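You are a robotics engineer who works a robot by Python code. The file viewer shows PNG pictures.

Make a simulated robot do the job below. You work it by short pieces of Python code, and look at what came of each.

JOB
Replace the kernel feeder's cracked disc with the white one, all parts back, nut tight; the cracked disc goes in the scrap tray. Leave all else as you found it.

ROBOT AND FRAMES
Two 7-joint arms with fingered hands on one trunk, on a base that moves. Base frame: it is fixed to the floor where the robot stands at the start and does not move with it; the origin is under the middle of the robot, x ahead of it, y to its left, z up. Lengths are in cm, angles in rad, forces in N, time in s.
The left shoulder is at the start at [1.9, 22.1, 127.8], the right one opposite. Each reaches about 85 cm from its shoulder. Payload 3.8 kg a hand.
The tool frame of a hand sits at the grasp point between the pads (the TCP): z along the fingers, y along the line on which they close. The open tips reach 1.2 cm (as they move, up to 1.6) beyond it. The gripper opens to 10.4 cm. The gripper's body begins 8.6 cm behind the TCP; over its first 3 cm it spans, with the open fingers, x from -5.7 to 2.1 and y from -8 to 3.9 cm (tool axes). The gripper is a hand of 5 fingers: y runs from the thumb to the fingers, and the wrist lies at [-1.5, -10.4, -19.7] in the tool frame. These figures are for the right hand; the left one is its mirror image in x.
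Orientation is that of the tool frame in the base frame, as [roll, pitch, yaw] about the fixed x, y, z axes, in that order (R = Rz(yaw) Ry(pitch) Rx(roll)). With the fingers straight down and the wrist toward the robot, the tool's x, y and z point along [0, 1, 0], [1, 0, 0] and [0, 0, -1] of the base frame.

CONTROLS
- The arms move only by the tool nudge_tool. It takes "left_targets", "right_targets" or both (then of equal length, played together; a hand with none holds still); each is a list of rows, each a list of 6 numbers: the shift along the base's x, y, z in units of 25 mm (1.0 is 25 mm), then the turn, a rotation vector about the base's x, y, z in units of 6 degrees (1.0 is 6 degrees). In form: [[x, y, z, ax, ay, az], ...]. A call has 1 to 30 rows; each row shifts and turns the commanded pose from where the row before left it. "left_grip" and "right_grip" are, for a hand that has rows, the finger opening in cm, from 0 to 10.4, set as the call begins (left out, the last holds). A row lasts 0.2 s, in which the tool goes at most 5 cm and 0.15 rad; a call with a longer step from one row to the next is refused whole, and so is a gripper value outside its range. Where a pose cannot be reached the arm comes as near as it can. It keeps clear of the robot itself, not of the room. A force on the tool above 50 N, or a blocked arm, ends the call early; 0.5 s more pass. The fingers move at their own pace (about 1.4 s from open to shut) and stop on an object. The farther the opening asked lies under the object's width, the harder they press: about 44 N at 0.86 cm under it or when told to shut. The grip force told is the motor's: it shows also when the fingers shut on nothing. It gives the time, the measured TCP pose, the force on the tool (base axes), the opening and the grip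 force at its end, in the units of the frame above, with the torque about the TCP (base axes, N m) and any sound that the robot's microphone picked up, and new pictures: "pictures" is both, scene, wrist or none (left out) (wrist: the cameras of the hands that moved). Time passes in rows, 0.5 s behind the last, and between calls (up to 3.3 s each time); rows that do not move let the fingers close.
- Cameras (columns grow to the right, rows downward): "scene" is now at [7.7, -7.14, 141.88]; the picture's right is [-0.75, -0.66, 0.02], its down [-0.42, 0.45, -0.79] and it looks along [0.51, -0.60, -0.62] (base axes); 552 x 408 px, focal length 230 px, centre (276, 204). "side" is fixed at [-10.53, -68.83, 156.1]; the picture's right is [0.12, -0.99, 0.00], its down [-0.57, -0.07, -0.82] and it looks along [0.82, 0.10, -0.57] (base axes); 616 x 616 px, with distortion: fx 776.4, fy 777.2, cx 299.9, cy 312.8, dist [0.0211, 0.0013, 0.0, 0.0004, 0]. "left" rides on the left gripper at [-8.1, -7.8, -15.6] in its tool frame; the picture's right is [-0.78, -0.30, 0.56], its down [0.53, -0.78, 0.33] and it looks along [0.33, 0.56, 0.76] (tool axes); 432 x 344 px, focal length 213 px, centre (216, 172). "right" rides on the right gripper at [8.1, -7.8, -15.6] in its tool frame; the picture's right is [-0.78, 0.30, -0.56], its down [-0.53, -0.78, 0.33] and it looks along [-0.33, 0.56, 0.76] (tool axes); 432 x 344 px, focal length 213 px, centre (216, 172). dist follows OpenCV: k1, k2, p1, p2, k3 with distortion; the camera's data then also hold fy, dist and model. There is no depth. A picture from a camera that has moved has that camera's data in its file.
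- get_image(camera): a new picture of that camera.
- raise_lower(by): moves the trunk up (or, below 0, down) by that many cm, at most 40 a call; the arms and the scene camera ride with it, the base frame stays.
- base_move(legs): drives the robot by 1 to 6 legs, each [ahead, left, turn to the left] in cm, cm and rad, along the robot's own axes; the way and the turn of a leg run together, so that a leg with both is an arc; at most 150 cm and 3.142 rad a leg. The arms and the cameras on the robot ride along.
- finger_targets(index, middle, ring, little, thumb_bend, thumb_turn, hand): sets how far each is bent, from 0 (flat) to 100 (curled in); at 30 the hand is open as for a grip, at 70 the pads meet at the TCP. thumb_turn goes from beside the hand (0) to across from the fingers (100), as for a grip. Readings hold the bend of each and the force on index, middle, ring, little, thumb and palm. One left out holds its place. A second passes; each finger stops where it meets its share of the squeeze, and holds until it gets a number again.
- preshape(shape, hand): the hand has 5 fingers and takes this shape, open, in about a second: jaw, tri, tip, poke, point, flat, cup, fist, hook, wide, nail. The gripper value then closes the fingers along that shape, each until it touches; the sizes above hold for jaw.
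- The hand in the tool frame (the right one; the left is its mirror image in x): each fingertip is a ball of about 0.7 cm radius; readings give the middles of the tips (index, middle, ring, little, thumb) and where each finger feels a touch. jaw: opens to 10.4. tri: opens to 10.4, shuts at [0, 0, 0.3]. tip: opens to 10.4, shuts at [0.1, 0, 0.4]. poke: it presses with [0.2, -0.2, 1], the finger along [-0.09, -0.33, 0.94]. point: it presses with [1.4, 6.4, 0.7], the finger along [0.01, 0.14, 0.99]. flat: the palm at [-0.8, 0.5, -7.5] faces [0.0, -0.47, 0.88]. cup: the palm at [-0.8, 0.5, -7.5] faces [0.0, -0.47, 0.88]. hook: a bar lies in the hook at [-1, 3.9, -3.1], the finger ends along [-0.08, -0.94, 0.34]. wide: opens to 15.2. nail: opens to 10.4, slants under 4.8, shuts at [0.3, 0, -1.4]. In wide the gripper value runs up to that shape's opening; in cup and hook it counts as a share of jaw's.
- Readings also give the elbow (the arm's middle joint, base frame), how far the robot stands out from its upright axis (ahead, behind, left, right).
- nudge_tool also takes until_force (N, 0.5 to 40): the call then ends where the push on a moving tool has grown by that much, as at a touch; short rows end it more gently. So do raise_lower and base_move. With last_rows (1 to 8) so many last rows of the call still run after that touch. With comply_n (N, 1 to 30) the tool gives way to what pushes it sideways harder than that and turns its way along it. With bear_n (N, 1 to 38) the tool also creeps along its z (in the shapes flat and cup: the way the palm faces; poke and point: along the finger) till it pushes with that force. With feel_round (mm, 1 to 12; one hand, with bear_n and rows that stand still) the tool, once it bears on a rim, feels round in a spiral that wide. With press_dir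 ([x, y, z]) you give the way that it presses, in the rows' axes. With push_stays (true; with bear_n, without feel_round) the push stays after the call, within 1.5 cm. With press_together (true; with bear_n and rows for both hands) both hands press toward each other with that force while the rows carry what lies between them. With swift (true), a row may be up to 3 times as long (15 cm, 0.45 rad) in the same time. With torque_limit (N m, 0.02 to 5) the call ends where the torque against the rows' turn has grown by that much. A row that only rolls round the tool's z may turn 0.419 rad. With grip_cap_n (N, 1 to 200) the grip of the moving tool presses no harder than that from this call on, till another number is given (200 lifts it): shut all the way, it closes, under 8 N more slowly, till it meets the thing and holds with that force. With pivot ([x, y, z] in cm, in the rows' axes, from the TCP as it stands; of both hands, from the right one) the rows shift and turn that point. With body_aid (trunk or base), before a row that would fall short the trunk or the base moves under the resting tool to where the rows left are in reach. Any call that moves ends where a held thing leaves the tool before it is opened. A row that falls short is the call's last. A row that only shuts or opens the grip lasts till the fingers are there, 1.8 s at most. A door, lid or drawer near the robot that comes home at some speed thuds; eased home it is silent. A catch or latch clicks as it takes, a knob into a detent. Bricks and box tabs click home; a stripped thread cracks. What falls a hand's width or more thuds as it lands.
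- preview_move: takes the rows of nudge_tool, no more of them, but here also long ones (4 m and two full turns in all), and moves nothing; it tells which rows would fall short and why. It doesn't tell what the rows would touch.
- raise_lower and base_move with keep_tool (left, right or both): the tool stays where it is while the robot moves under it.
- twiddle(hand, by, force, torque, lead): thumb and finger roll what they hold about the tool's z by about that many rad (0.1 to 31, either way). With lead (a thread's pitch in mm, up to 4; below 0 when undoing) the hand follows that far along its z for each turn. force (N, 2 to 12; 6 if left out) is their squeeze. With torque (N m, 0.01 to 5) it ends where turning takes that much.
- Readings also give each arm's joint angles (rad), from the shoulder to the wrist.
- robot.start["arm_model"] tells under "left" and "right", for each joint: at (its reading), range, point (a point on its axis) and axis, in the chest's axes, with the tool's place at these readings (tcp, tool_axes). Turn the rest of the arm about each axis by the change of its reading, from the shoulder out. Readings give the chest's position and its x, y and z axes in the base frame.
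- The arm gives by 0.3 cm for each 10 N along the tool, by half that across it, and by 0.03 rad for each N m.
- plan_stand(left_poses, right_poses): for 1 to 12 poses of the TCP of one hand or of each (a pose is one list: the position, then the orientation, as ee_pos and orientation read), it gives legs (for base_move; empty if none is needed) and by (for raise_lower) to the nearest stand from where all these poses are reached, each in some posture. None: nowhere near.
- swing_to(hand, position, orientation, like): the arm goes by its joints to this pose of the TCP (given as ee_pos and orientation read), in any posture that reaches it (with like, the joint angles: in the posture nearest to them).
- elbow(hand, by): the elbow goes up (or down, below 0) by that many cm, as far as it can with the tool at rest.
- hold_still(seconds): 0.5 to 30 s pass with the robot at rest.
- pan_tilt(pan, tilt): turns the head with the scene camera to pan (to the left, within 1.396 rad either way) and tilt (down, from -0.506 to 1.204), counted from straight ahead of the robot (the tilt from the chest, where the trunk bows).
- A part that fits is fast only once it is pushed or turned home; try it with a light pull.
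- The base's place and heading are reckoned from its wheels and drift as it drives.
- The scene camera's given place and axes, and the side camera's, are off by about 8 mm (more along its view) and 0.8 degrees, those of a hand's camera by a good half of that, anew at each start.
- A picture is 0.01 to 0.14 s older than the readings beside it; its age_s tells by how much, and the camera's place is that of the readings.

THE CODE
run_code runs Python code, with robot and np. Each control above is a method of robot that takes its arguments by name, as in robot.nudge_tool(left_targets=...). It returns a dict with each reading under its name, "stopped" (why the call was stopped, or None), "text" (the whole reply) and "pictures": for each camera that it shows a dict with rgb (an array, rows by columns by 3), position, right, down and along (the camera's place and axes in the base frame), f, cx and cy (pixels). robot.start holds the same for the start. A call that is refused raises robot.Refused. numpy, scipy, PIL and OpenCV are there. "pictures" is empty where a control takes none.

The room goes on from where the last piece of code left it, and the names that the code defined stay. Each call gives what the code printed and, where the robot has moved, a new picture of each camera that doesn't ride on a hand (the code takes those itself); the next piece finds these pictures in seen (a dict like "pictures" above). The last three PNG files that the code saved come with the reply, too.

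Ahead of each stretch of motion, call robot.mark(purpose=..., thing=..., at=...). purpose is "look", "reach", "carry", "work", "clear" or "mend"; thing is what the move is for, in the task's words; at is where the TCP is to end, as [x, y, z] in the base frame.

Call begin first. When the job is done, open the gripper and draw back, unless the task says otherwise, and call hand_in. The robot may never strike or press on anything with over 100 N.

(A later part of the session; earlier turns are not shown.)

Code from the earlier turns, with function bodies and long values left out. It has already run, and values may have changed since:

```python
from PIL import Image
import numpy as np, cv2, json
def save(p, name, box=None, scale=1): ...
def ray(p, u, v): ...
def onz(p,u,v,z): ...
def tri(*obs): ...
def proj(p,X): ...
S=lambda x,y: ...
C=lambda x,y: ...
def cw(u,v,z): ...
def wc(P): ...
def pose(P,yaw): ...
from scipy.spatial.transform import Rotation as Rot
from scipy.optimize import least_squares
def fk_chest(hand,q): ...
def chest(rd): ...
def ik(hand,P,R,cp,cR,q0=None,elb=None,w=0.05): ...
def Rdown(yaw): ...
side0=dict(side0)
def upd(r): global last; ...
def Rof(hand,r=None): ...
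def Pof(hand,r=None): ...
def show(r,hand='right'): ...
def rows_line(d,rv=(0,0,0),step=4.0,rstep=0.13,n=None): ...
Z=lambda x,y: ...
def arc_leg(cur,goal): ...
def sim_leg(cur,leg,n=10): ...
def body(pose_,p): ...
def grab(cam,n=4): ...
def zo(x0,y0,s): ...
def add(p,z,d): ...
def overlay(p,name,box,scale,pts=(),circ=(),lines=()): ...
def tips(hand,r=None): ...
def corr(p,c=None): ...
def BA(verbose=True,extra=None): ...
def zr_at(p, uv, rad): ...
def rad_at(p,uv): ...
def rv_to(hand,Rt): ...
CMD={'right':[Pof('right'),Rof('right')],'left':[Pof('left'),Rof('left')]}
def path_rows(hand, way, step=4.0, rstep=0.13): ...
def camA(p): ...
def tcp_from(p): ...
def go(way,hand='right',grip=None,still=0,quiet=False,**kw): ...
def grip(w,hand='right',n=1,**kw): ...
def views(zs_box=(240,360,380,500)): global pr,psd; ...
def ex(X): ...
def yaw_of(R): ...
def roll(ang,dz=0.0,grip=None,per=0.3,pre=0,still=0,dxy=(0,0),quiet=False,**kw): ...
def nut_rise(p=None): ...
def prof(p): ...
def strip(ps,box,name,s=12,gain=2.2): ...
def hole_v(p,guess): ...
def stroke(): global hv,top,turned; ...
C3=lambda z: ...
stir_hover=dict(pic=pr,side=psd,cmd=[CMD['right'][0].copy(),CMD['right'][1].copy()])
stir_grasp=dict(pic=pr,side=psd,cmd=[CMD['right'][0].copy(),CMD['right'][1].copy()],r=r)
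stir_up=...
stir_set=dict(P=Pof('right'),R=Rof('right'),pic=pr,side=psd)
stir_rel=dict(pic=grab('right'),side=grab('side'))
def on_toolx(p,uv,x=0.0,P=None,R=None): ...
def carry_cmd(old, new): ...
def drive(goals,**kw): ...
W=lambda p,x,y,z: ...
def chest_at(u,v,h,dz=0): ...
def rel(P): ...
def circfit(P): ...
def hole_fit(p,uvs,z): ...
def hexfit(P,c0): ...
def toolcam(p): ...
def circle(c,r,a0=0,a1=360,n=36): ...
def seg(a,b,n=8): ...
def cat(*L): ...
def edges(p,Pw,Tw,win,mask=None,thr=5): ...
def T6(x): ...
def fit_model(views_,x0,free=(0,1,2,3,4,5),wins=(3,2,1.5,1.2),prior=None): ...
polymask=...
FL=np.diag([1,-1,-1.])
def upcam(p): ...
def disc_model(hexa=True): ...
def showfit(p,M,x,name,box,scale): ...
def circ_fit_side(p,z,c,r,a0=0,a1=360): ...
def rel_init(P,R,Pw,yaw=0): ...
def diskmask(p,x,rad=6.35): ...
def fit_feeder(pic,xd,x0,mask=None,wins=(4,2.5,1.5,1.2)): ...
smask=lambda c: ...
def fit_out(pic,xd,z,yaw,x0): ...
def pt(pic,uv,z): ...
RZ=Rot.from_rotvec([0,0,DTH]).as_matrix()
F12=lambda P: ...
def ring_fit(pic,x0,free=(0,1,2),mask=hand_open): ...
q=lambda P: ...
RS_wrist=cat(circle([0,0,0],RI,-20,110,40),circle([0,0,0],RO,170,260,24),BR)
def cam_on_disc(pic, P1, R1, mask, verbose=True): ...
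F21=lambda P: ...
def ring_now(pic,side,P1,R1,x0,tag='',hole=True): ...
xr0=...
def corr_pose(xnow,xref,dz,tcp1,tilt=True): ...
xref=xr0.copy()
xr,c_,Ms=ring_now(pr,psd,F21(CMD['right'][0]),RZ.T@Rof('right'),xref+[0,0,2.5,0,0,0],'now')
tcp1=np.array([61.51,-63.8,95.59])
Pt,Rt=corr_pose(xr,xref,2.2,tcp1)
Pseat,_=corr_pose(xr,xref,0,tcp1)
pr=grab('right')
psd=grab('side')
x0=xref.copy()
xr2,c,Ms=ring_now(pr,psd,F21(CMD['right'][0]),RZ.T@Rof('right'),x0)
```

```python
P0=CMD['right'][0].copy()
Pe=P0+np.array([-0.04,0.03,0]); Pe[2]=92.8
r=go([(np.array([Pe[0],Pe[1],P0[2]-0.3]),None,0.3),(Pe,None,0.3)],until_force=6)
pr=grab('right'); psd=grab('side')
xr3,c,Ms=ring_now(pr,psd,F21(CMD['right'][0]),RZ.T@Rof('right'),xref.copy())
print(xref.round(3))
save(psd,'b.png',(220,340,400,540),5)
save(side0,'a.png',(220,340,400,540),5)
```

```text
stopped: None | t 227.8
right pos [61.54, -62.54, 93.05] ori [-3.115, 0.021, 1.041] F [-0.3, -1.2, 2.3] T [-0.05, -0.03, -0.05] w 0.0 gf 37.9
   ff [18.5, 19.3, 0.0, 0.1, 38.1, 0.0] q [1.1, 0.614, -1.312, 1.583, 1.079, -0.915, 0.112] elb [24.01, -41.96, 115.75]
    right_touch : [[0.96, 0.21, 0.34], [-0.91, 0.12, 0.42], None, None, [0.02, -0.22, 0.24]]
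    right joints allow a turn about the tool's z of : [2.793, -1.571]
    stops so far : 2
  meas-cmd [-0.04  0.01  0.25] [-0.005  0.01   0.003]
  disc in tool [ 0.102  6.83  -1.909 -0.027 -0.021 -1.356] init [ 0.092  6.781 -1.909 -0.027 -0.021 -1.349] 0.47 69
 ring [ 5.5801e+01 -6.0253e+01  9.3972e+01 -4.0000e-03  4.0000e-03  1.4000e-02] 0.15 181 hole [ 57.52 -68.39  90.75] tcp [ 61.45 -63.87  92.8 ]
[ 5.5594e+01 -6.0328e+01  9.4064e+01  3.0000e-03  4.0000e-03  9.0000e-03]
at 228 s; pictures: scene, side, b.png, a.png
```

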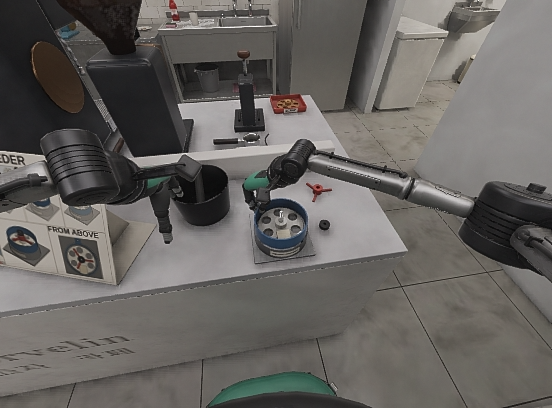

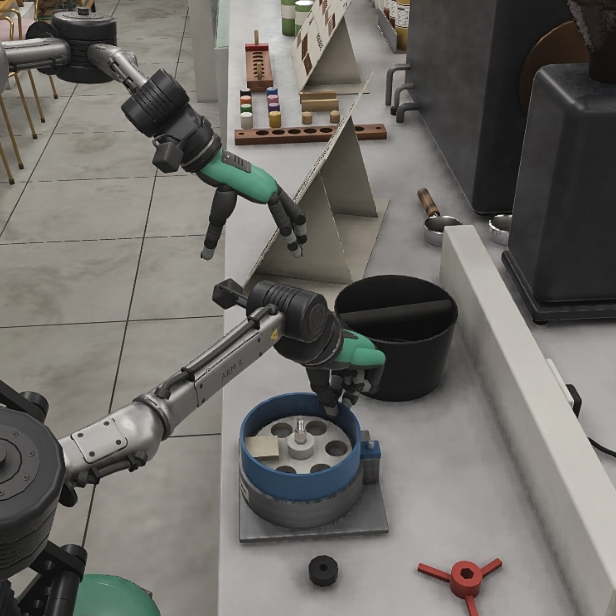

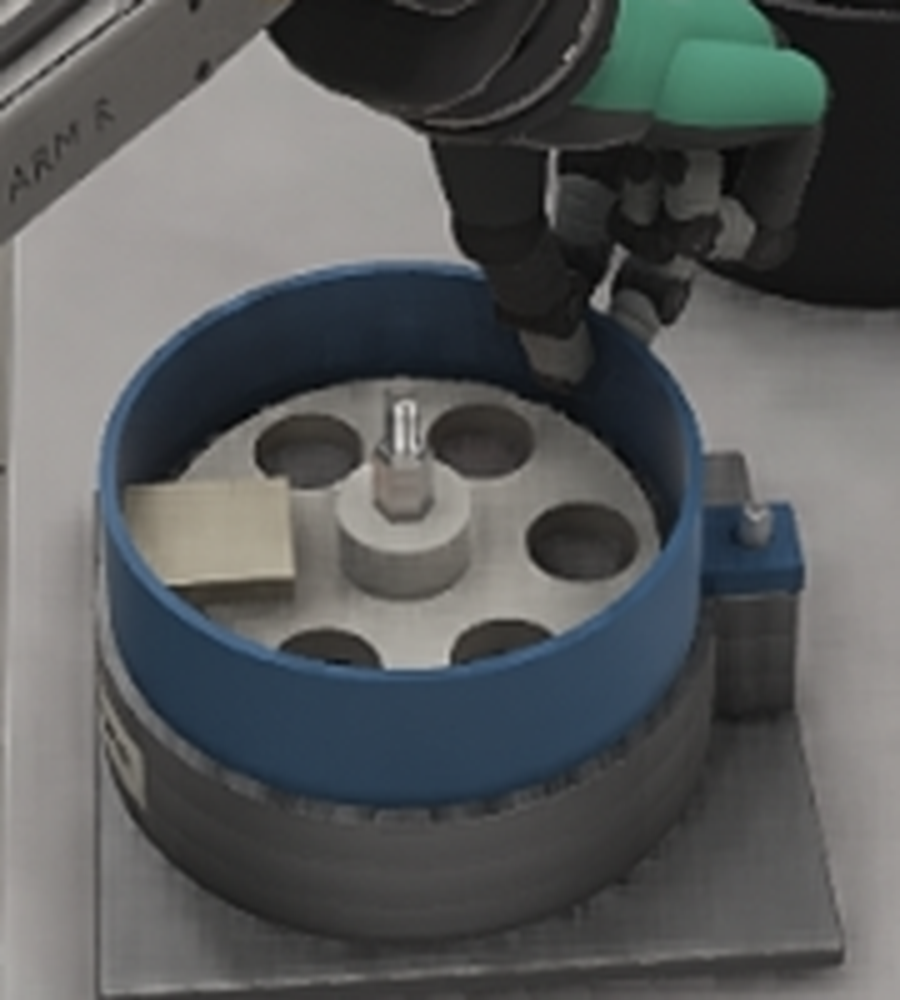

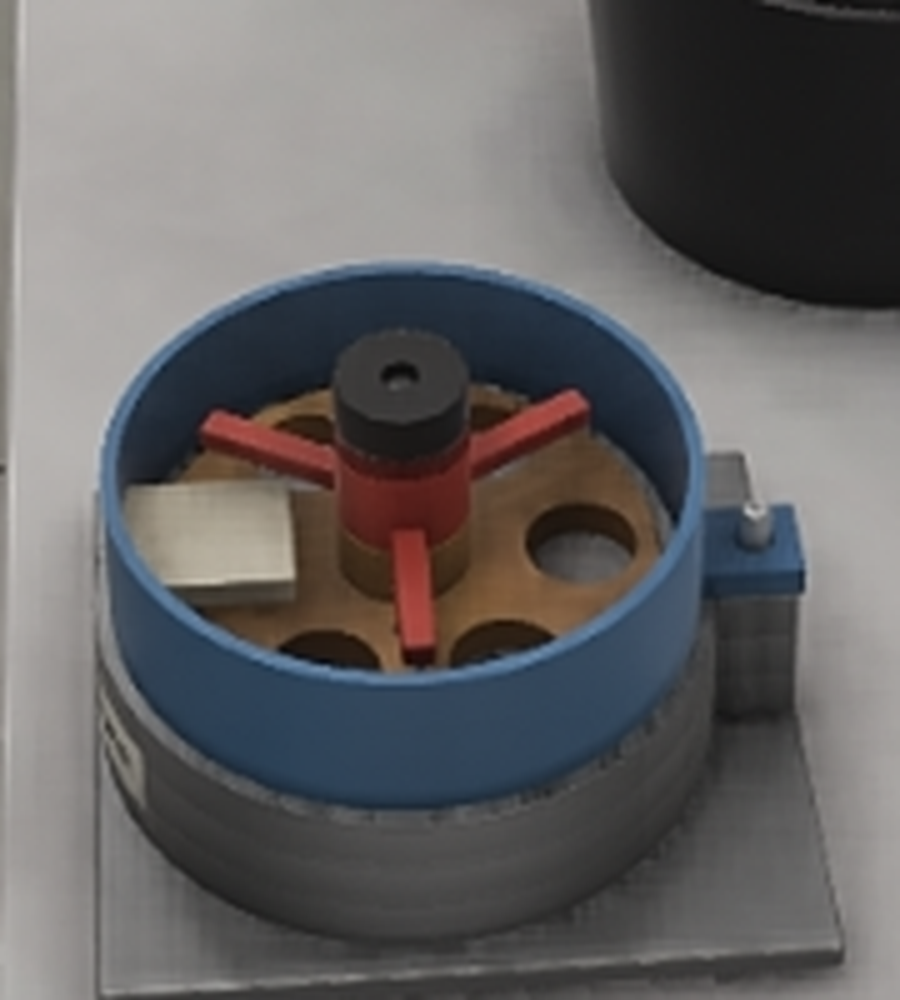

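```python
P0=Pof('right').copy()
robot.mark(purpose="clear",thing="blue ring",at=[float(P0[0]),float(P0[1]),100.0])
r=grip(2.6)
CMD['right'][0]=np.array([CMD['right'][0][0],CMD['right'][0][1],93.1])
r=go([(CMD['right'][0]+[0,0,2.5],None,1.3),(CMD['right'][0]+[-1.0,-1.5,7.5],None,2.5)])
psd=grab('side'); save(psd,'b.png',(220,340,400,540),5)
ring_seated=psd
for nm in ['stir_rel','stir_set','stir_grasp','stir_up','stir_hover','nut_set','nut_off_pic']:
    v=globals()[nm]
    print(nm,type(v),list(v.keys()) if isinstance(v,dict) else v)
    if isinstance(v,dict):
        for k in ('P','R'):
            if k in v: print('  ',k,np.round(v[k],3) if k=='P' else Rot.from_matrix(v[k]).as_euler('xyz').round(3))
print(F12([43.54,-79.49,87.05]))
```

```text
stopped: None | t 229.6
right pos [61.55, -62.52, 92.84] ori [-3.113, 0.02, 1.043] F [-1.1, -0.9, -0.6] T [0.03, 0.02, -0.02] w 2.47 gf 0.1
   ff [0.1, 0.1, 0.1, 0.1, 0.0, 0.1] q [1.098, 0.611, -1.312, 1.578, 1.079, -0.913, 0.108] elb [23.68, -41.97, 115.4]
    left_mean force : [0.02, -0.1, 0.03]
    right_mean force : [-0.13, -0.39, 1.21]
    right joints allow a turn about the tool's z of : [2.793, -1.571]
    stops so far : 2
  tips [[0.83, 1.96, 0.39], [-0.96, 2.03, 0.33], [-2.52, -0.73, -5.59], [-3.71, -0.73, -6.26], [0.06, -2.15, 0.28]]
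stopped: None | t 231.1
right pos [60.4, -64.02, 100.4] ori [-3.114, 0.018, 1.041] F [-0.4, 0.5, -0.5] T [-0.01, -0.02, 0.02] w 2.46 gf 0.1
   ff [0.0, 0.1, 0.0, 0.0, 0.1, 0.0] q [1.215, 0.646, -1.255, 1.616, 1.199, -1.038, 0.08] elb [23.31, -42.98, 118.79]
    right joints allow a turn about the tool's z of : [2.793, -1.571]
    stops so far : 2
  meas-cmd [-0.18  0.03 -0.2 ] [-0.002  0.009  0.003]
stir_rel <class 'dict'> ['pic', 'side']
stir_set <class 'dict'> ['P', 'R', 'pic', 'side']
   P [ 43.54 -79.48  87.1 ]
   R [-3.14e+00  1.00e-03  2.03e-01]
stir_grasp <class 'dict'> ['pic', 'side', 'cmd', 'r']
stir_up <class 'dict'> ['pic', 'side', 'cmd', 'r']
stir_hover <class 'dict'> ['pic', 'side', 'cmd']
nut_set <class 'dict'> ['P', 'R', 'pic', 'side']
   P [ 42.77 -64.43  86.72]
   R [-3.137e+00 -2.000e-03  5.020e-01]
nut_off_pic <class 'dict'> ['position', 'right', 'down', 'along', 'f', 'cx', 'cy', 'age_s', 'rgb', 'P', 'R', 'cam']
   P [ 55.65 -60.31  97.2 ]
   R [ 3.141  0.008 -3.015]
[ 43.95912625 -78.40597883  87.05      ]
at 231 s; pictures: scene, side, b.png
```

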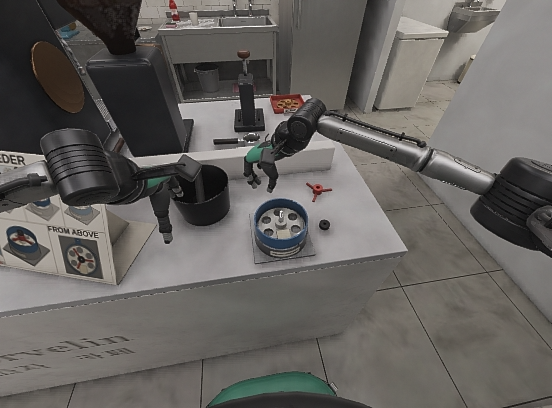

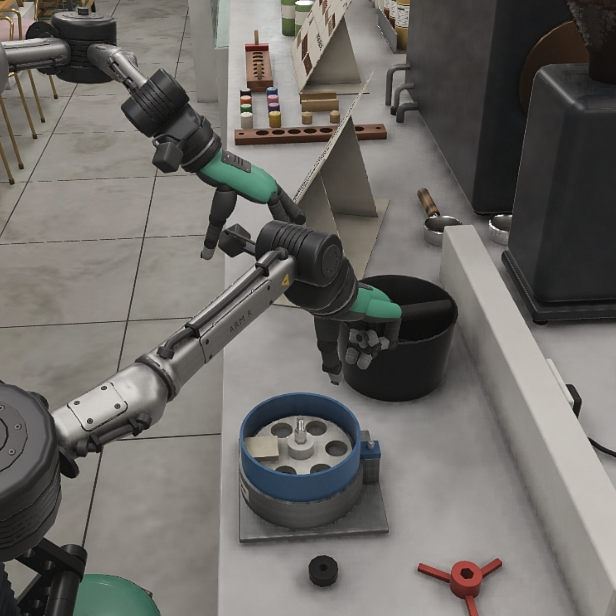

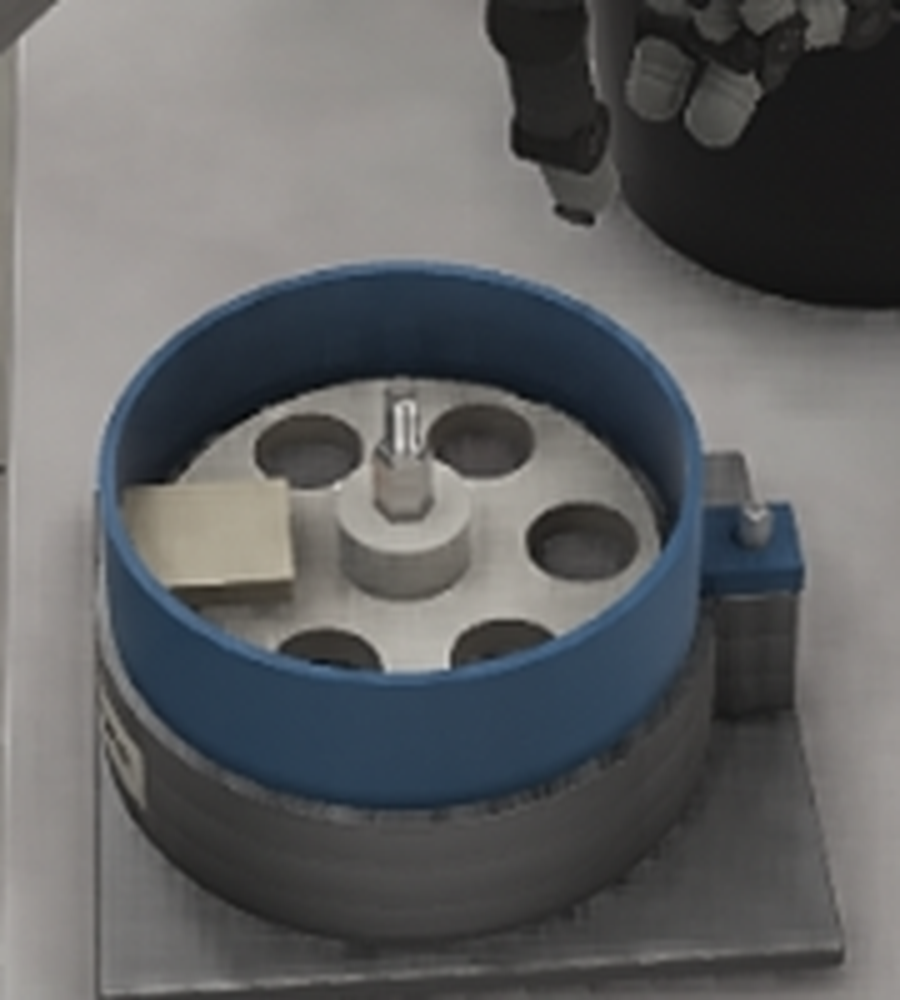

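```python
def tile(ps,name,box=None,scale=2):
    ims=[]
    for p in ps:
        im=Image.fromarray(np.asarray(p['rgb']).astype(np.uint8))
        if box: im=im.crop(box)
        ims.append(im.resize((int(im.width*scale),int(im.height*scale)),Image.LANCZOS))
    W=sum(i.width for i in ims); H=max(i.height for i in ims)
    o=Image.new('RGB',(W,H)); x=0
    for i in ims: o.paste(i,(x,0)); x+=i.width
    o.save(name)
tile([stir_hover['pic'],stir_grasp['pic'],stir_up['pic']],'a.png',(130,130,300,300),3.5)
tile([stir_set['pic'],stir_rel['pic']],'b.png',(130,130,300,300),4)
tile([stir_grasp['side'],stir_up['side']],'c.png',(230,320,390,500),4.5)
for nm in ['stir_hover','stir_grasp','stir_up']:
    v=globals()[nm]; print(nm,v['cmd'][0].round(2),Rot.from_matrix(v['cmd'][1]).as_euler('xyz').round(3),v['pic']['P'],Rot.from_matrix(v['pic']['R']).as_euler('xyz').round(3))
print(stir_rel['pic']['P'],Rot.from_matrix(stir_rel['pic']['R']).as_euler('xyz').round(3))
```

```text
stir_hover [ 55.55 -60.3   98.5 ] [3.142 0.    0.2  ] [ 55.36 -60.43  98.66] [-3.14e+00  1.00e-03  2.03e-01]
stir_grasp [ 55.58 -60.27  94.65] [3.142 0.    0.2  ] [ 55.4  -60.39  94.69] [-3.14e+00  1.00e-03  2.05e-01]
stir_up [ 55.58 -60.27  99.85] [3.142 0.    0.2  ] [ 55.55 -60.32 100.08] [-3.138e+00  3.000e-03  2.050e-01]
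[ 43.55 -79.5   87.07] [-3.138e+00  1.000e-03  2.050e-01]
at 231 s; pictures: a.png, b.png, c.png
```

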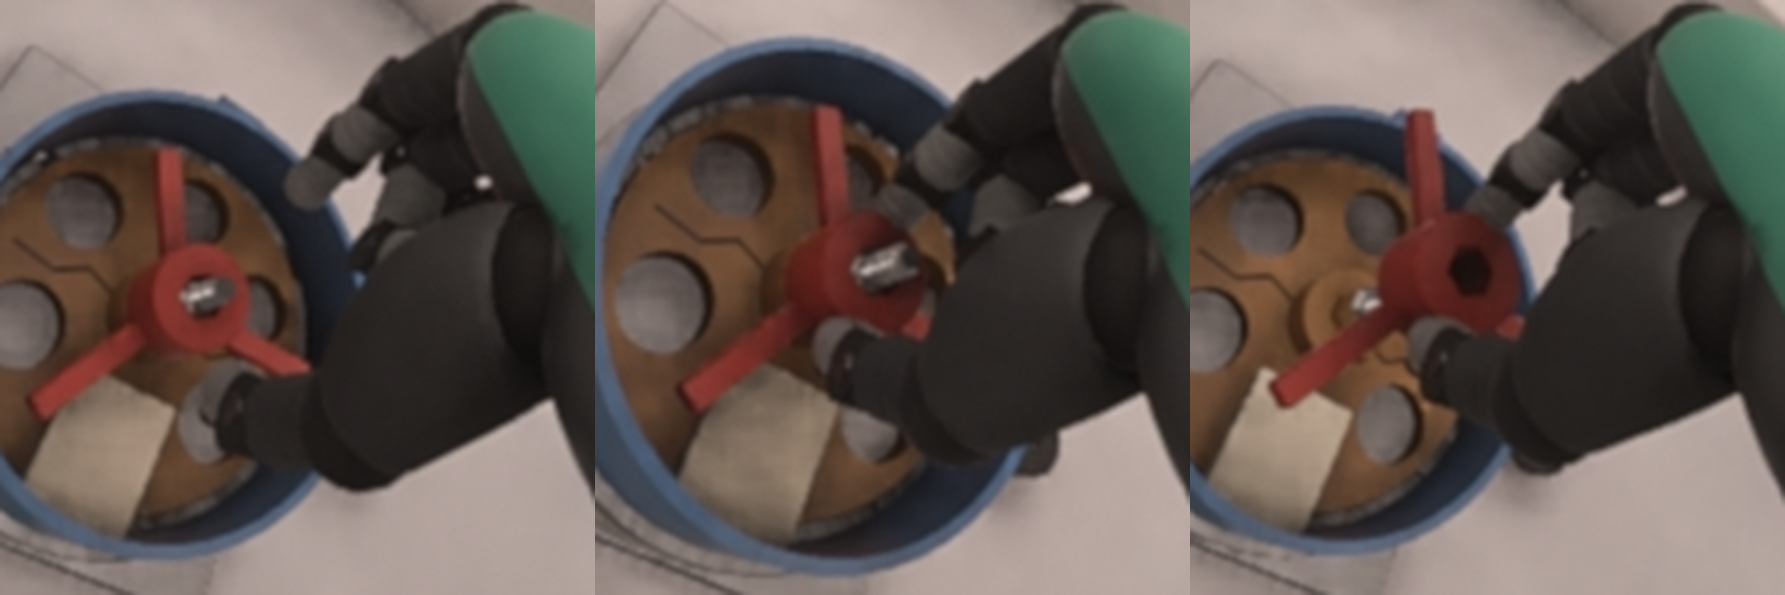

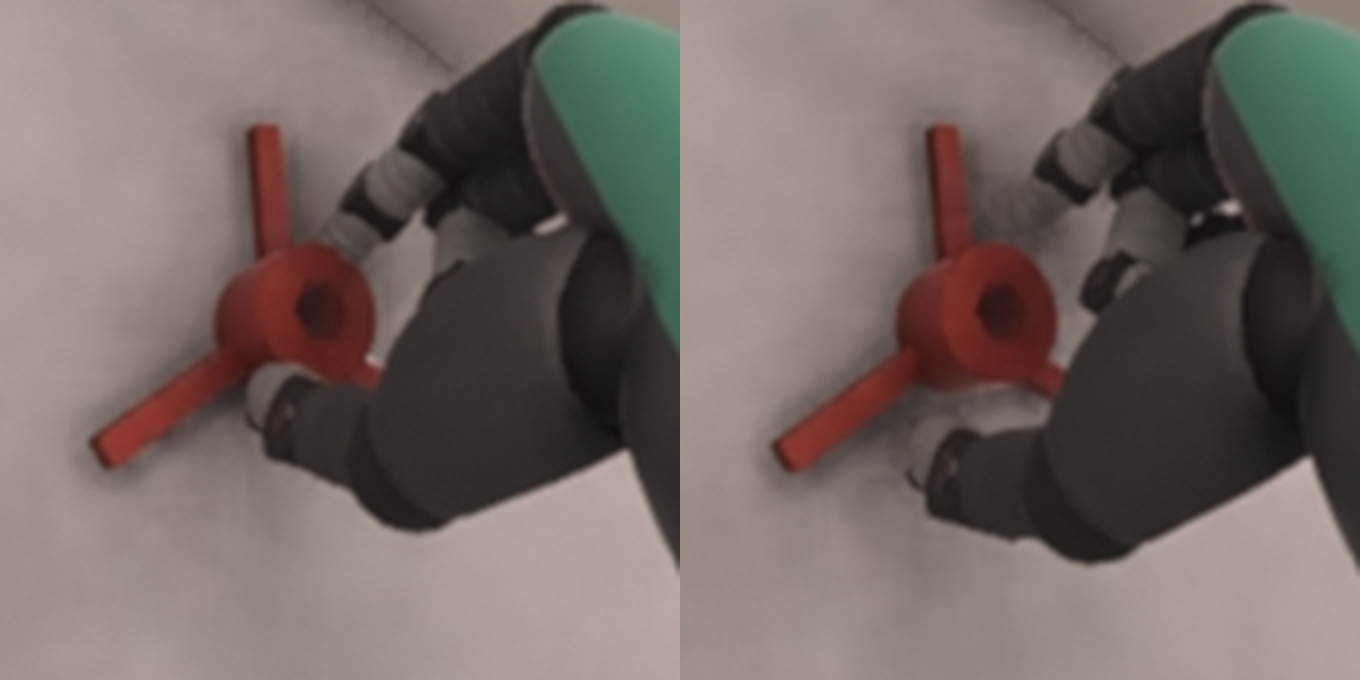

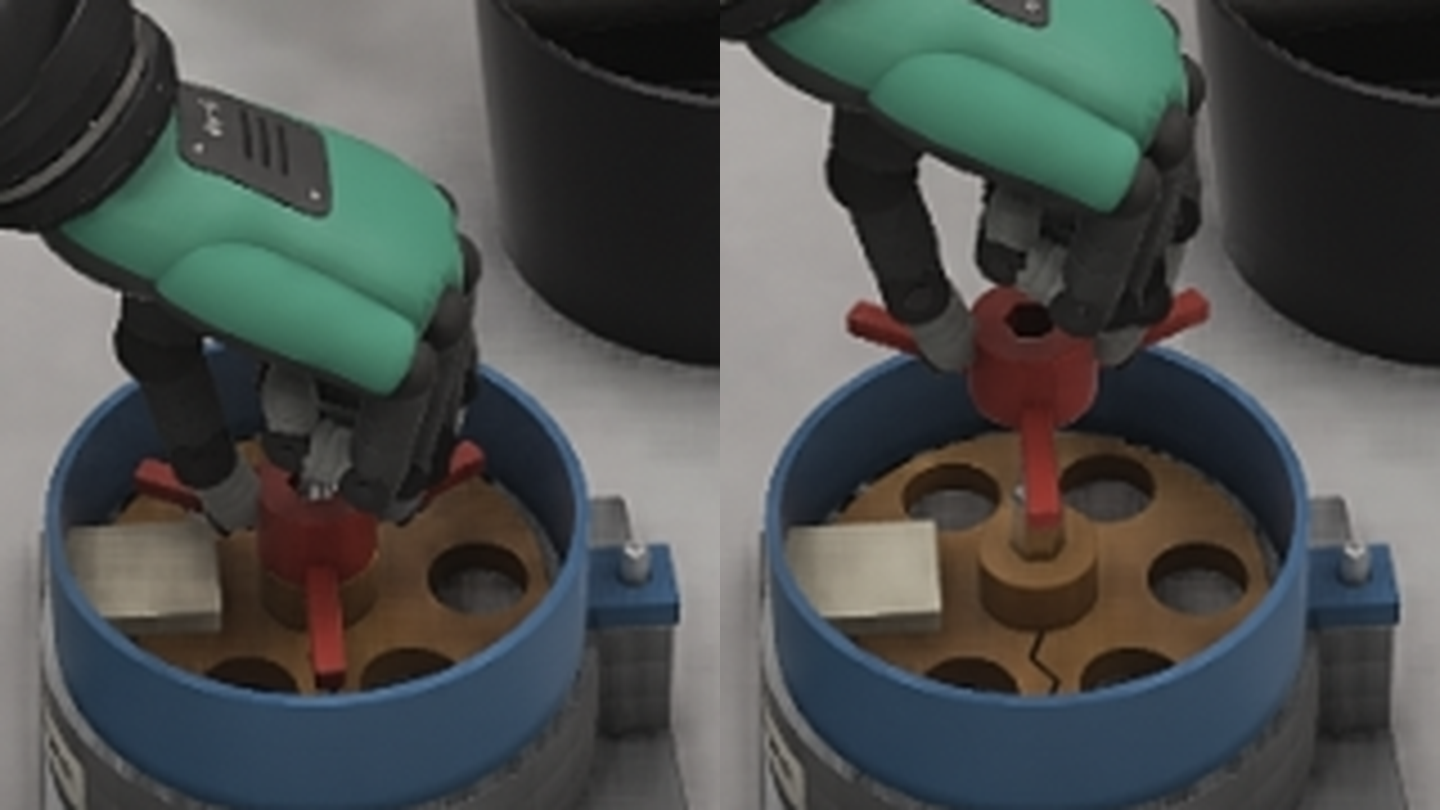

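```python
PS=F12([43.55,-79.49,87.07])
robot.mark(purpose="reach",thing="red stirrer",at=[float(v) for v in PS])
r=upd(robot.preshape(shape='tip',hand='right'))
r=go([(PS+[3.5,3.0,9.5],Rdown(0.40),3.5,0.13),(PS+[0.6,0.5,5.5],Rdown(0.214),2.5,0.1),(PS+[0,0,3.0],Rdown(0.214),1.5)],grip=4.8,still=1)
pr=grab('right'); psd=grab('side')
stir_h2=dict(pic=pr,side=psd,cmd=[CMD['right'][0].copy(),CMD['right'][1].copy()])
tile([pr,stir_rel['pic']],'b.png',(130,130,300,300),4)
```

```text
stopped: None | t 234.8
right pos [44.01, -78.36, 89.71] ori [-3.134, 0.003, 0.22] F [-0.3, -0.9, -0.2] T [0.0, 0.01, 0.03] w 4.73 gf 0.2
   ff [0.1, 0.0, 0.0, 0.0, 0.0, 0.1] q [1.096, 0.665, -1.255, 1.162, 0.855, -0.848, 0.611] elb [22.39, -41.48, 116.08]
    right joints allow a turn about the tool's z of : [1.396, -0.873]
    stops so far : 2
  meas-cmd [ 0.04  0.05 -0.36] [0.007 0.005 0.006]
at 235 s; pictures: scene, side, b.png
```

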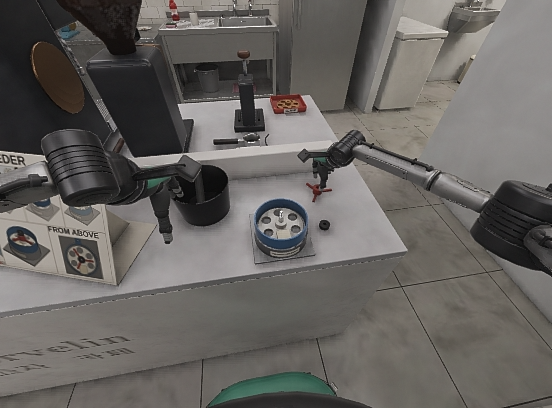

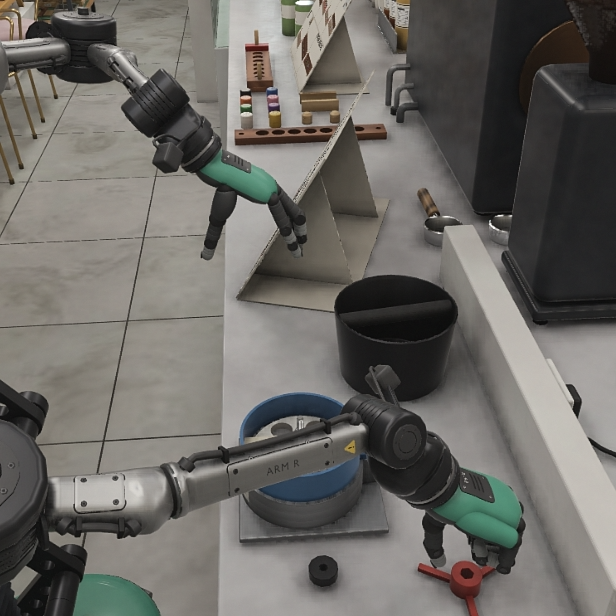

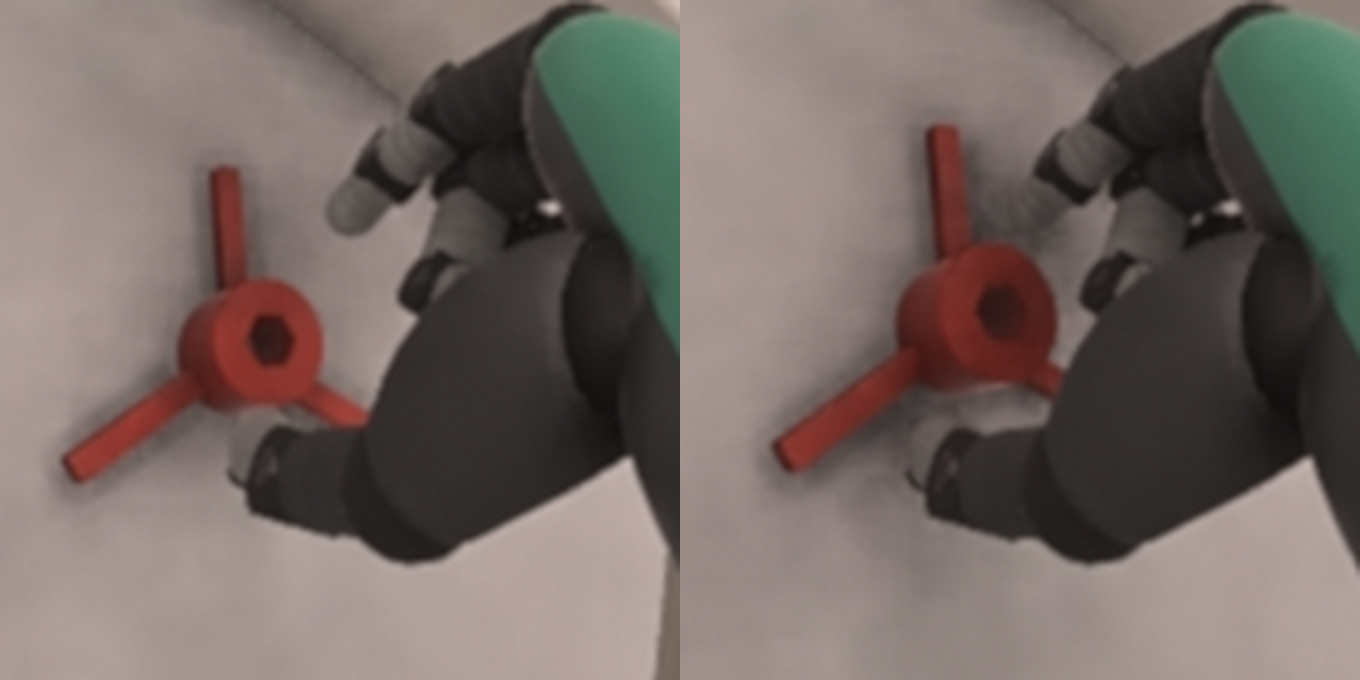

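```python
import cv2
tile([pr,stir_rel['pic'],stir_grasp['pic']],'a.png',(140,150,240,260),6)
```

```text
at 235 s; pictures: a.png
```

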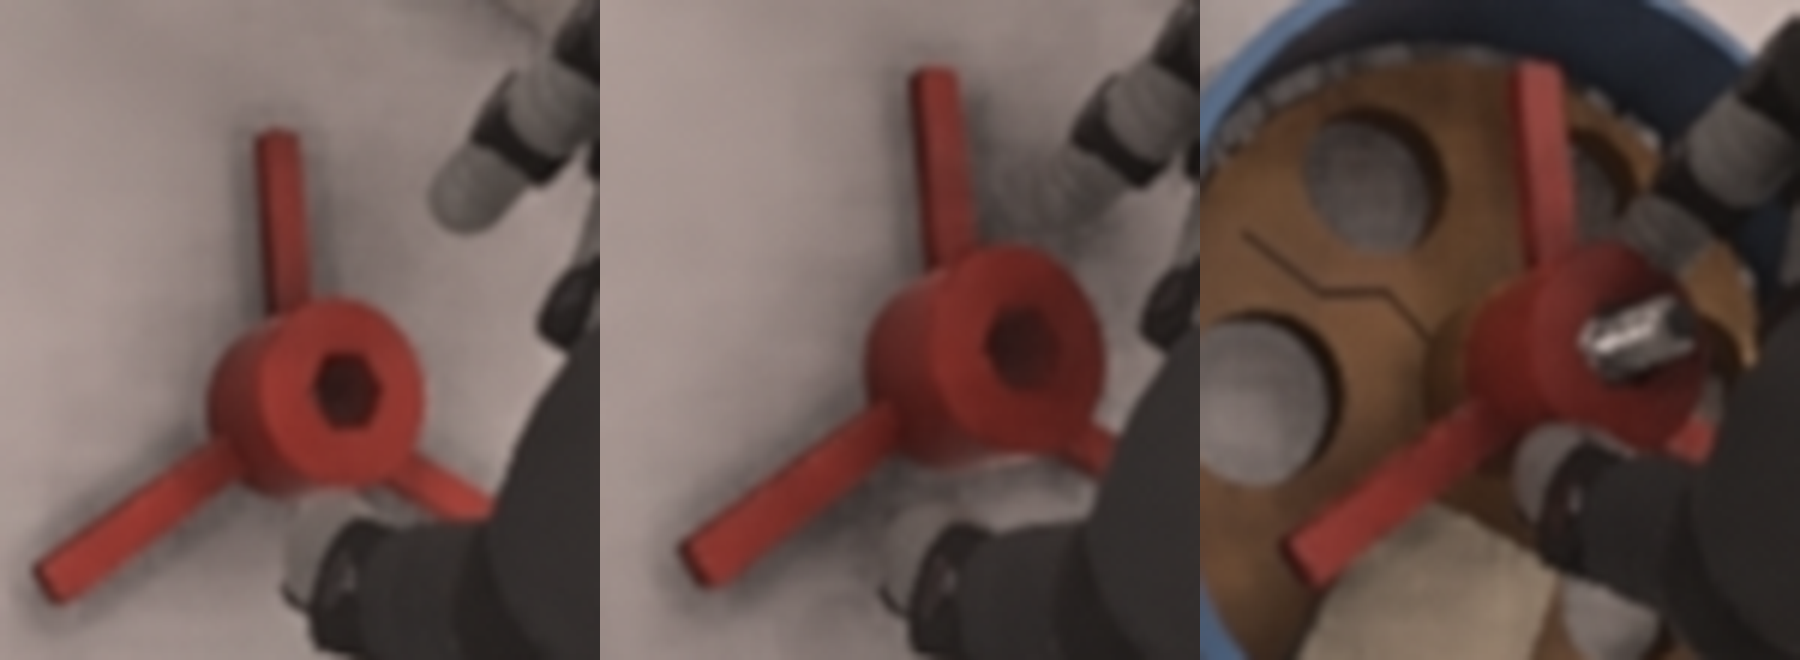

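```python
def stir_model(cam_dir,L=5.15,w=0.3,za=-1.75,zb=-2.3,hb=-2.3,r=1.5,rh=0.66,ah=11,bore=True,arms=(71.2,191.2,311.2),top=(0,360)):
    # origin: middle of the hub's top; cam_dir: direction (deg) in which the camera lies
    Ls=[circle([0,0,0],r,cam_dir+70,cam_dir+290,n=22)]
    Ls.append(circle([0,0,0],r,cam_dir-50,cam_dir+50,n=8))
    for a in arms:
        d=np.array([np.cos(np.radians(a)),np.sin(np.radians(a)),0]); n=np.array([-d[1],d[0],0])
        c=np.array([np.cos(np.radians(cam_dir)),np.sin(np.radians(cam_dir)),0])
        for s in (1,-1):
            z=zb if s*n@c>0 else za
            Ls.append(seg(2.3*d+s*w*n+[0,0,z],(L-0.25)*d+s*w*n+[0,0,z],8))
        z=zb if d@c>0 else za
        Ls.append(seg(L*d-0.6*w*n+[0,0,z],L*d+0.6*w*n+[0,0,z],3))
    if bore:
        V=[np.array([rh*np.cos(np.radians(ah+60*k)),rh*np.sin(np.radians(ah+60*k)),0]) for k in range(7)]
        for k in range(6): Ls.append(seg(V[k]*0.8+V[k+1]*0.2,V[k]*0.2+V[k+1]*0.8,2))
    return cat(*Ls)
def camdir(p,x):
    R,t=T6(x); v=R.T@(np.array(p['position'])-t); return np.degrees(np.arctan2(v[1],v[0]))
hand_tip_open=polymask([(222,344),(220,228),(226,212),(432,100),(432,344)],[(186,232),(225,232),(225,270),(186,270)])
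res={}
for nm,p,dz in [('h2',pr,87.5-89.9),('rel',stir_rel['pic'],0.45)]:
    q=upcam(p); x0=np.array([0,0,dz,0,0,-0.2])
    M=stir_model(camdir(q,x0))
    x,m,n,sd=fit_model([(q,M,hand_tip_open)],x0,free=(0,1,2,5),wins=(3,2,1.5,1.2))
    print(nm,x.round(3),m,n,sd.round(3),camdir(q,x0)); res[nm]=x
    showfit(q,M,x,'a.png' if nm=='h2' else 'b.png',(140,150,240,260),8)
```

```text
h2 [ 0.117  0.468 -1.62   0.     0.    -0.233] 0.2877981427530313 78 [0.034 0.036 0.085 0.004] 56.99548282413928
rel [ 0.094  0.032  0.382  0.     0.    -0.207] 0.2604636963003995 68 [0.024 0.03  0.053 0.004] 56.99548282413928
at 235 s; pictures: a.png, b.png
```

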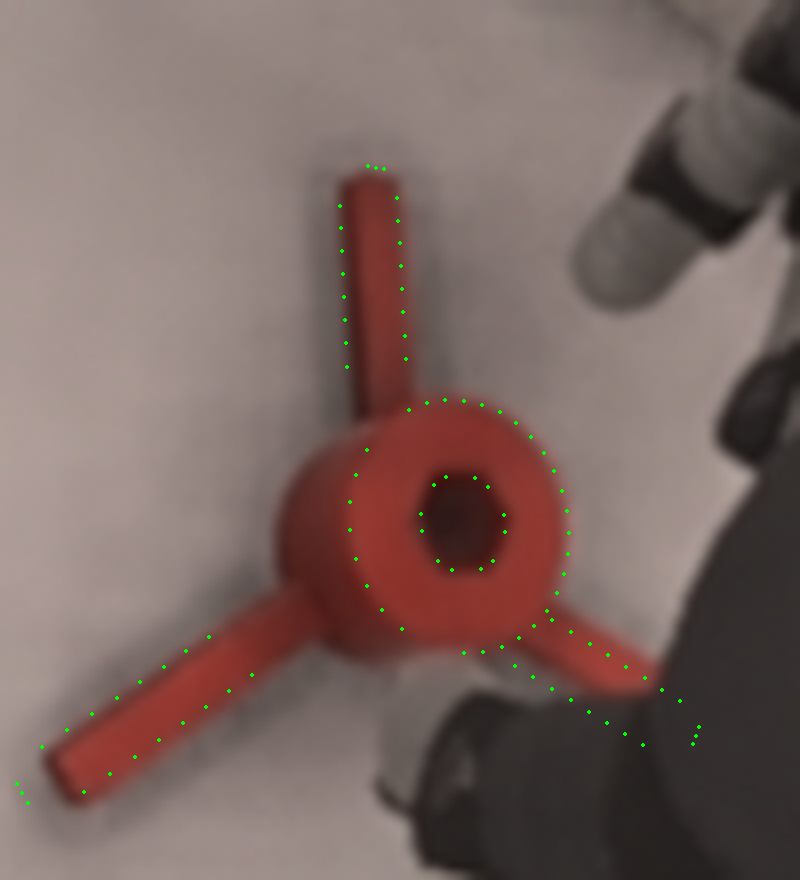

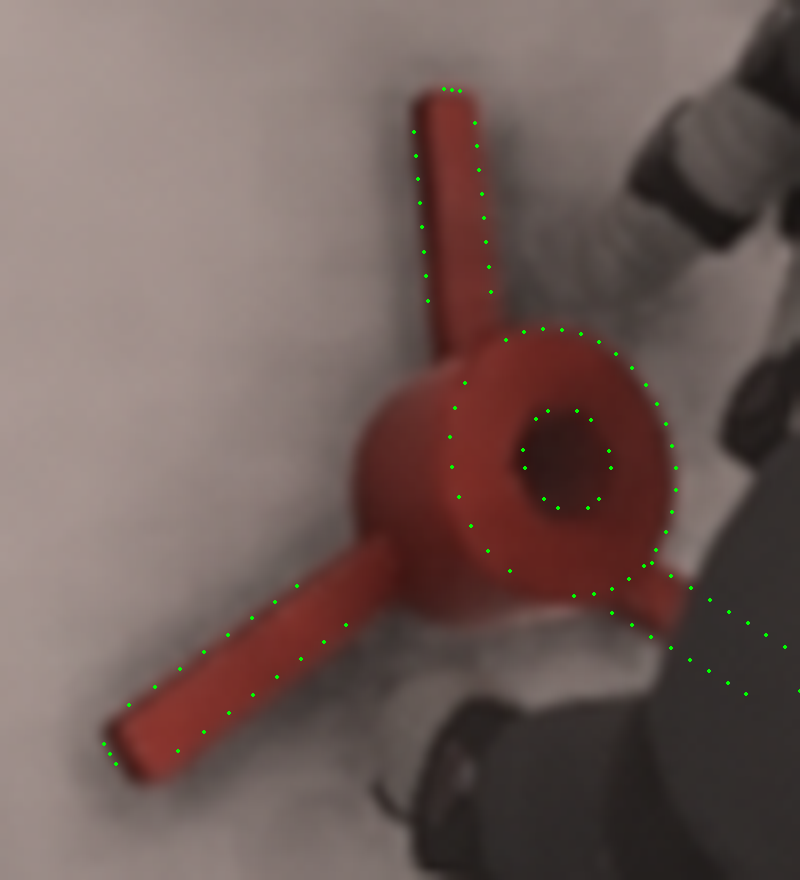

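```python
def stir_geo(g,cd,bore=True,hubfront=True):
    L,w,za,zb,r,rh=g
    M=stir_model(cd,L=L,w=w,za=za,zb=zb,r=r,rh=rh,bore=bore)
    B=circle([0,0,zb],r,cd-40,cd+10,n=6)
    return cat(M,B)
def joint(views,g0,wins=(4,3,2,1.5,1.2),fixg=()):
    g=np.array(g0,float); X=[np.array(v['x'],float) for v in views]
    for w in wins:
        E=[]
        for v,x in zip(views,X):
            R,t=T6(x); M=stir_geo(g,v['cd'],v['bore']); E.append(edges(v['p'],M[0]@R.T+t,M[1]@R.T,w,v['mask']))
        def unpack(y):
            gg=y[:6]; XX=[]; k=6
            for v,x in zip(views,X):
                xx=x.copy(); xx[list(v['free'])]=y[k:k+len(v['free'])]; k+=len(v['free']); XX.append(xx)
            return gg,XX
        def f(y):
            gg,XX=unpack(y); r=[]
            for v,x,(e,n,ok) in zip(views,XX,E):
                R,t=T6(x); M=stir_geo(gg,v['cd'],v['bore']); r.append(((proj(v['p'],M[0]@R.T+t)-e)*n).sum(1)[ok])
            r.append((gg-np.array(g0))*0.5)
            return np.concatenate(r)
        y0=np.concatenate([g]+[x[list(v['free'])] for v,x in zip(views,X)])
        s=least_squares(f,y0,loss='cauchy',f_scale=0.4); g,X=unpack(s.x)
    return g,X,np.median(np.abs(s.fun)),len(s.fun)
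sidepic=corr(ring_seated)
V=[dict(p=upcam(pr),x=[0.1,0.1,-2.3,0,0,-0.21],cd=57,bore=True,mask=hand_tip_open,free=(0,1,2,5)),
   dict(p=upcam(stir_rel['pic']),x=[0.1,0.0,0.4,0,0,-0.207],cd=57,bore=True,mask=hand_tip_open,free=(0,1,2,5)),
   dict(p=upcam(stir_hover['pic']),x=[0.1,0.0,-3.45,0,0,-0.2],cd=57,bore=False,mask=hand_tip_open,free=(0,1,2,5)),
   dict(p=sidepic,x=[43.6,-79.5,87.5,0,0,0.0],cd=169,bore=True,mask=None,free=(0,1,5))]
g,X,m,n=joint(V,[5.1,0.28,-1.7,-2.25,1.5,0.68])
print(g.round(3),m,n)
for x in X: print(x.round(3))
showfit(V[0]['p'],stir_geo(g,57),X[0],'a.png',(140,150,240,260),8)
showfit(V[2]['p'],stir_geo(g,57,False),X[2],'b.png',(130,160,230,270),8)
showfit(V[3]['p'],stir_geo(g,169),X[3],'c.png',(410,545,510,616),9)
```

```text
[ 5.141  0.364 -1.539 -2.114  1.577  0.757] 0.09306824042072373 335
[-0.219  0.087 -2.481  0.     0.    -0.212]
[ 0.082  0.069  0.288  0.     0.    -0.202]
[ 0.322  0.127 -3.521  0.     0.    -0.19 ]
[ 4.3515e+01 -7.9274e+01  8.7500e+01  0.0000e+00  0.0000e+00  5.0000e-03]
at 235 s; pictures: a.png, b.png, c.png
```

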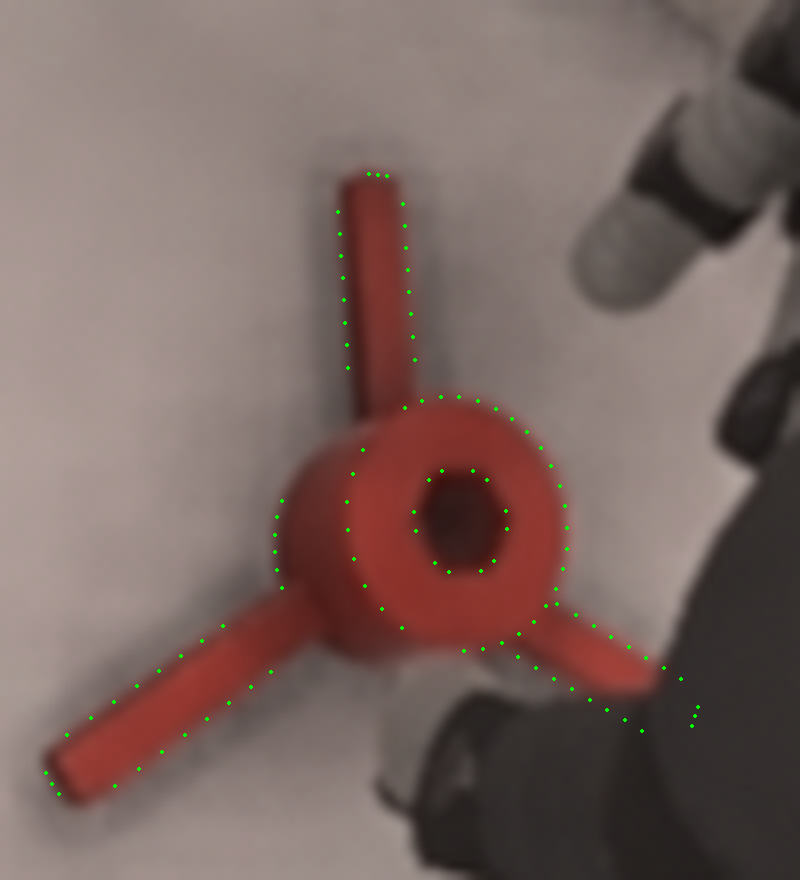

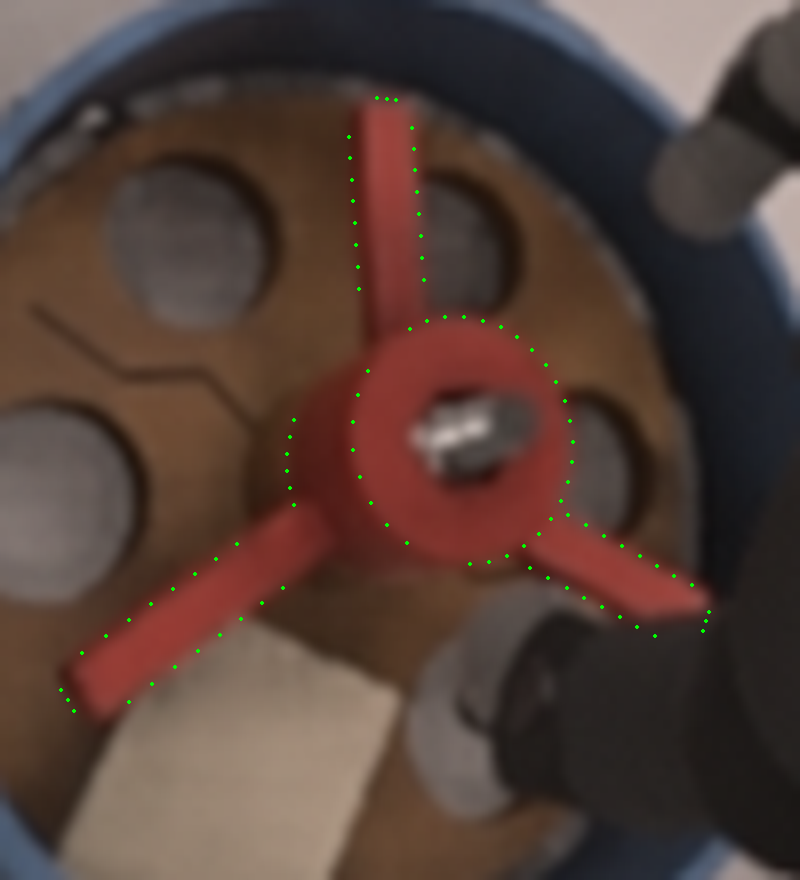

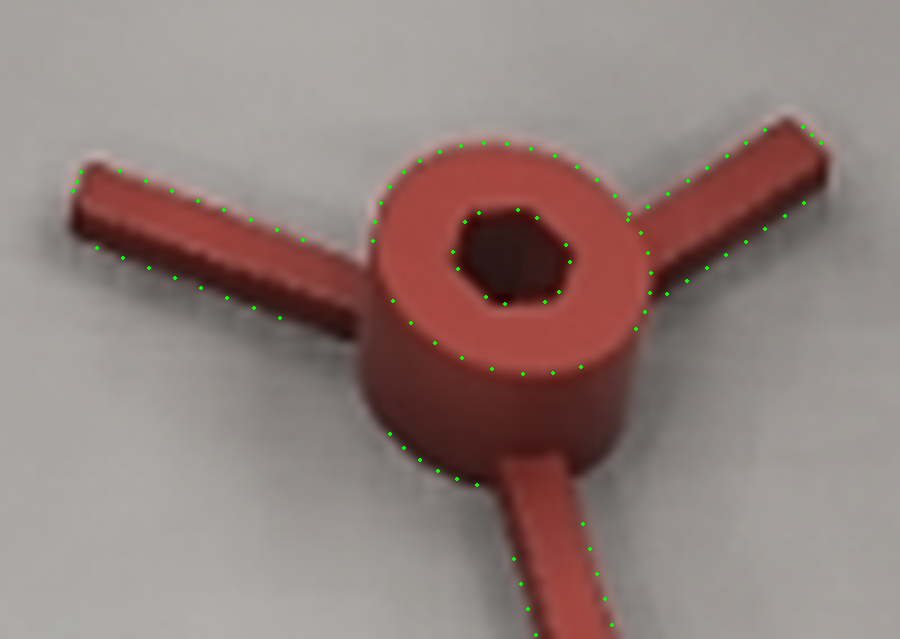

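```python
SG=g.copy(); x_rel=X[1].copy(); x_hov=X[2].copy()
Ru=CMD['right'][1]@FL
d=X[0][:3]-x_rel[:3]
Pg=CMD['right'][0]+Ru@np.array([d[0]*0.9,d[1],0]); Pg[2]=87.15
print(Pg)
r=go([(np.array([Pg[0],Pg[1],88.8]),Rdown(0.208),1.3),(Pg,None,0.9)],still=1)
def stir_in_tool(p,x0,mask,free=(0,1,2,5),name=None,bore=True,wins=(3,2,1.5,1.2)):
    q=upcam(p); M=stir_geo(SG,57,bore)
    x,m,n,sd=fit_model([(q,M,mask)],x0,free=free,wins=wins)
    print('stirrer in tool',x.round(3),round(m,2),n,sd.round(3))
    if name: showfit(q,M,x,name,(140,150,240,260),8)
    return x
pr=grab('right')
xs=stir_in_tool(pr,x_rel,hand_tip_open,name='a.png'); print(x_rel.round(3))
```

```text
[ 43.70065905 -78.44489721  87.15      ]
stopped: None | t 235.8
right pos [43.66, -78.36, 86.9] ori [-3.134, 0.004, 0.213] F [-0.1, 0.3, -0.6] T [0.03, 0.02, 0.01] w 4.73 gf 0.1
   ff [0.0, 0.0, 0.0, 0.0, 0.0, 0.0] q [1.058, 0.632, -1.258, 1.093, 0.834, -0.789, 0.607] elb [23.37, -41.63, 115.22]
    right joints allow a turn about the tool's z of : [1.222, -0.873]
    stops so far : 2
  meas-cmd [-0.04  0.08 -0.25] [0.007 0.005 0.005]
stirrer in tool [ 0.116  0.059  0.485  0.     0.    -0.205] 0.16 81 [0.02  0.023 0.045 0.003]
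[ 0.082  0.069  0.288  0.     0.    -0.202]
at 236 s; pictures: scene, side, a.png
```

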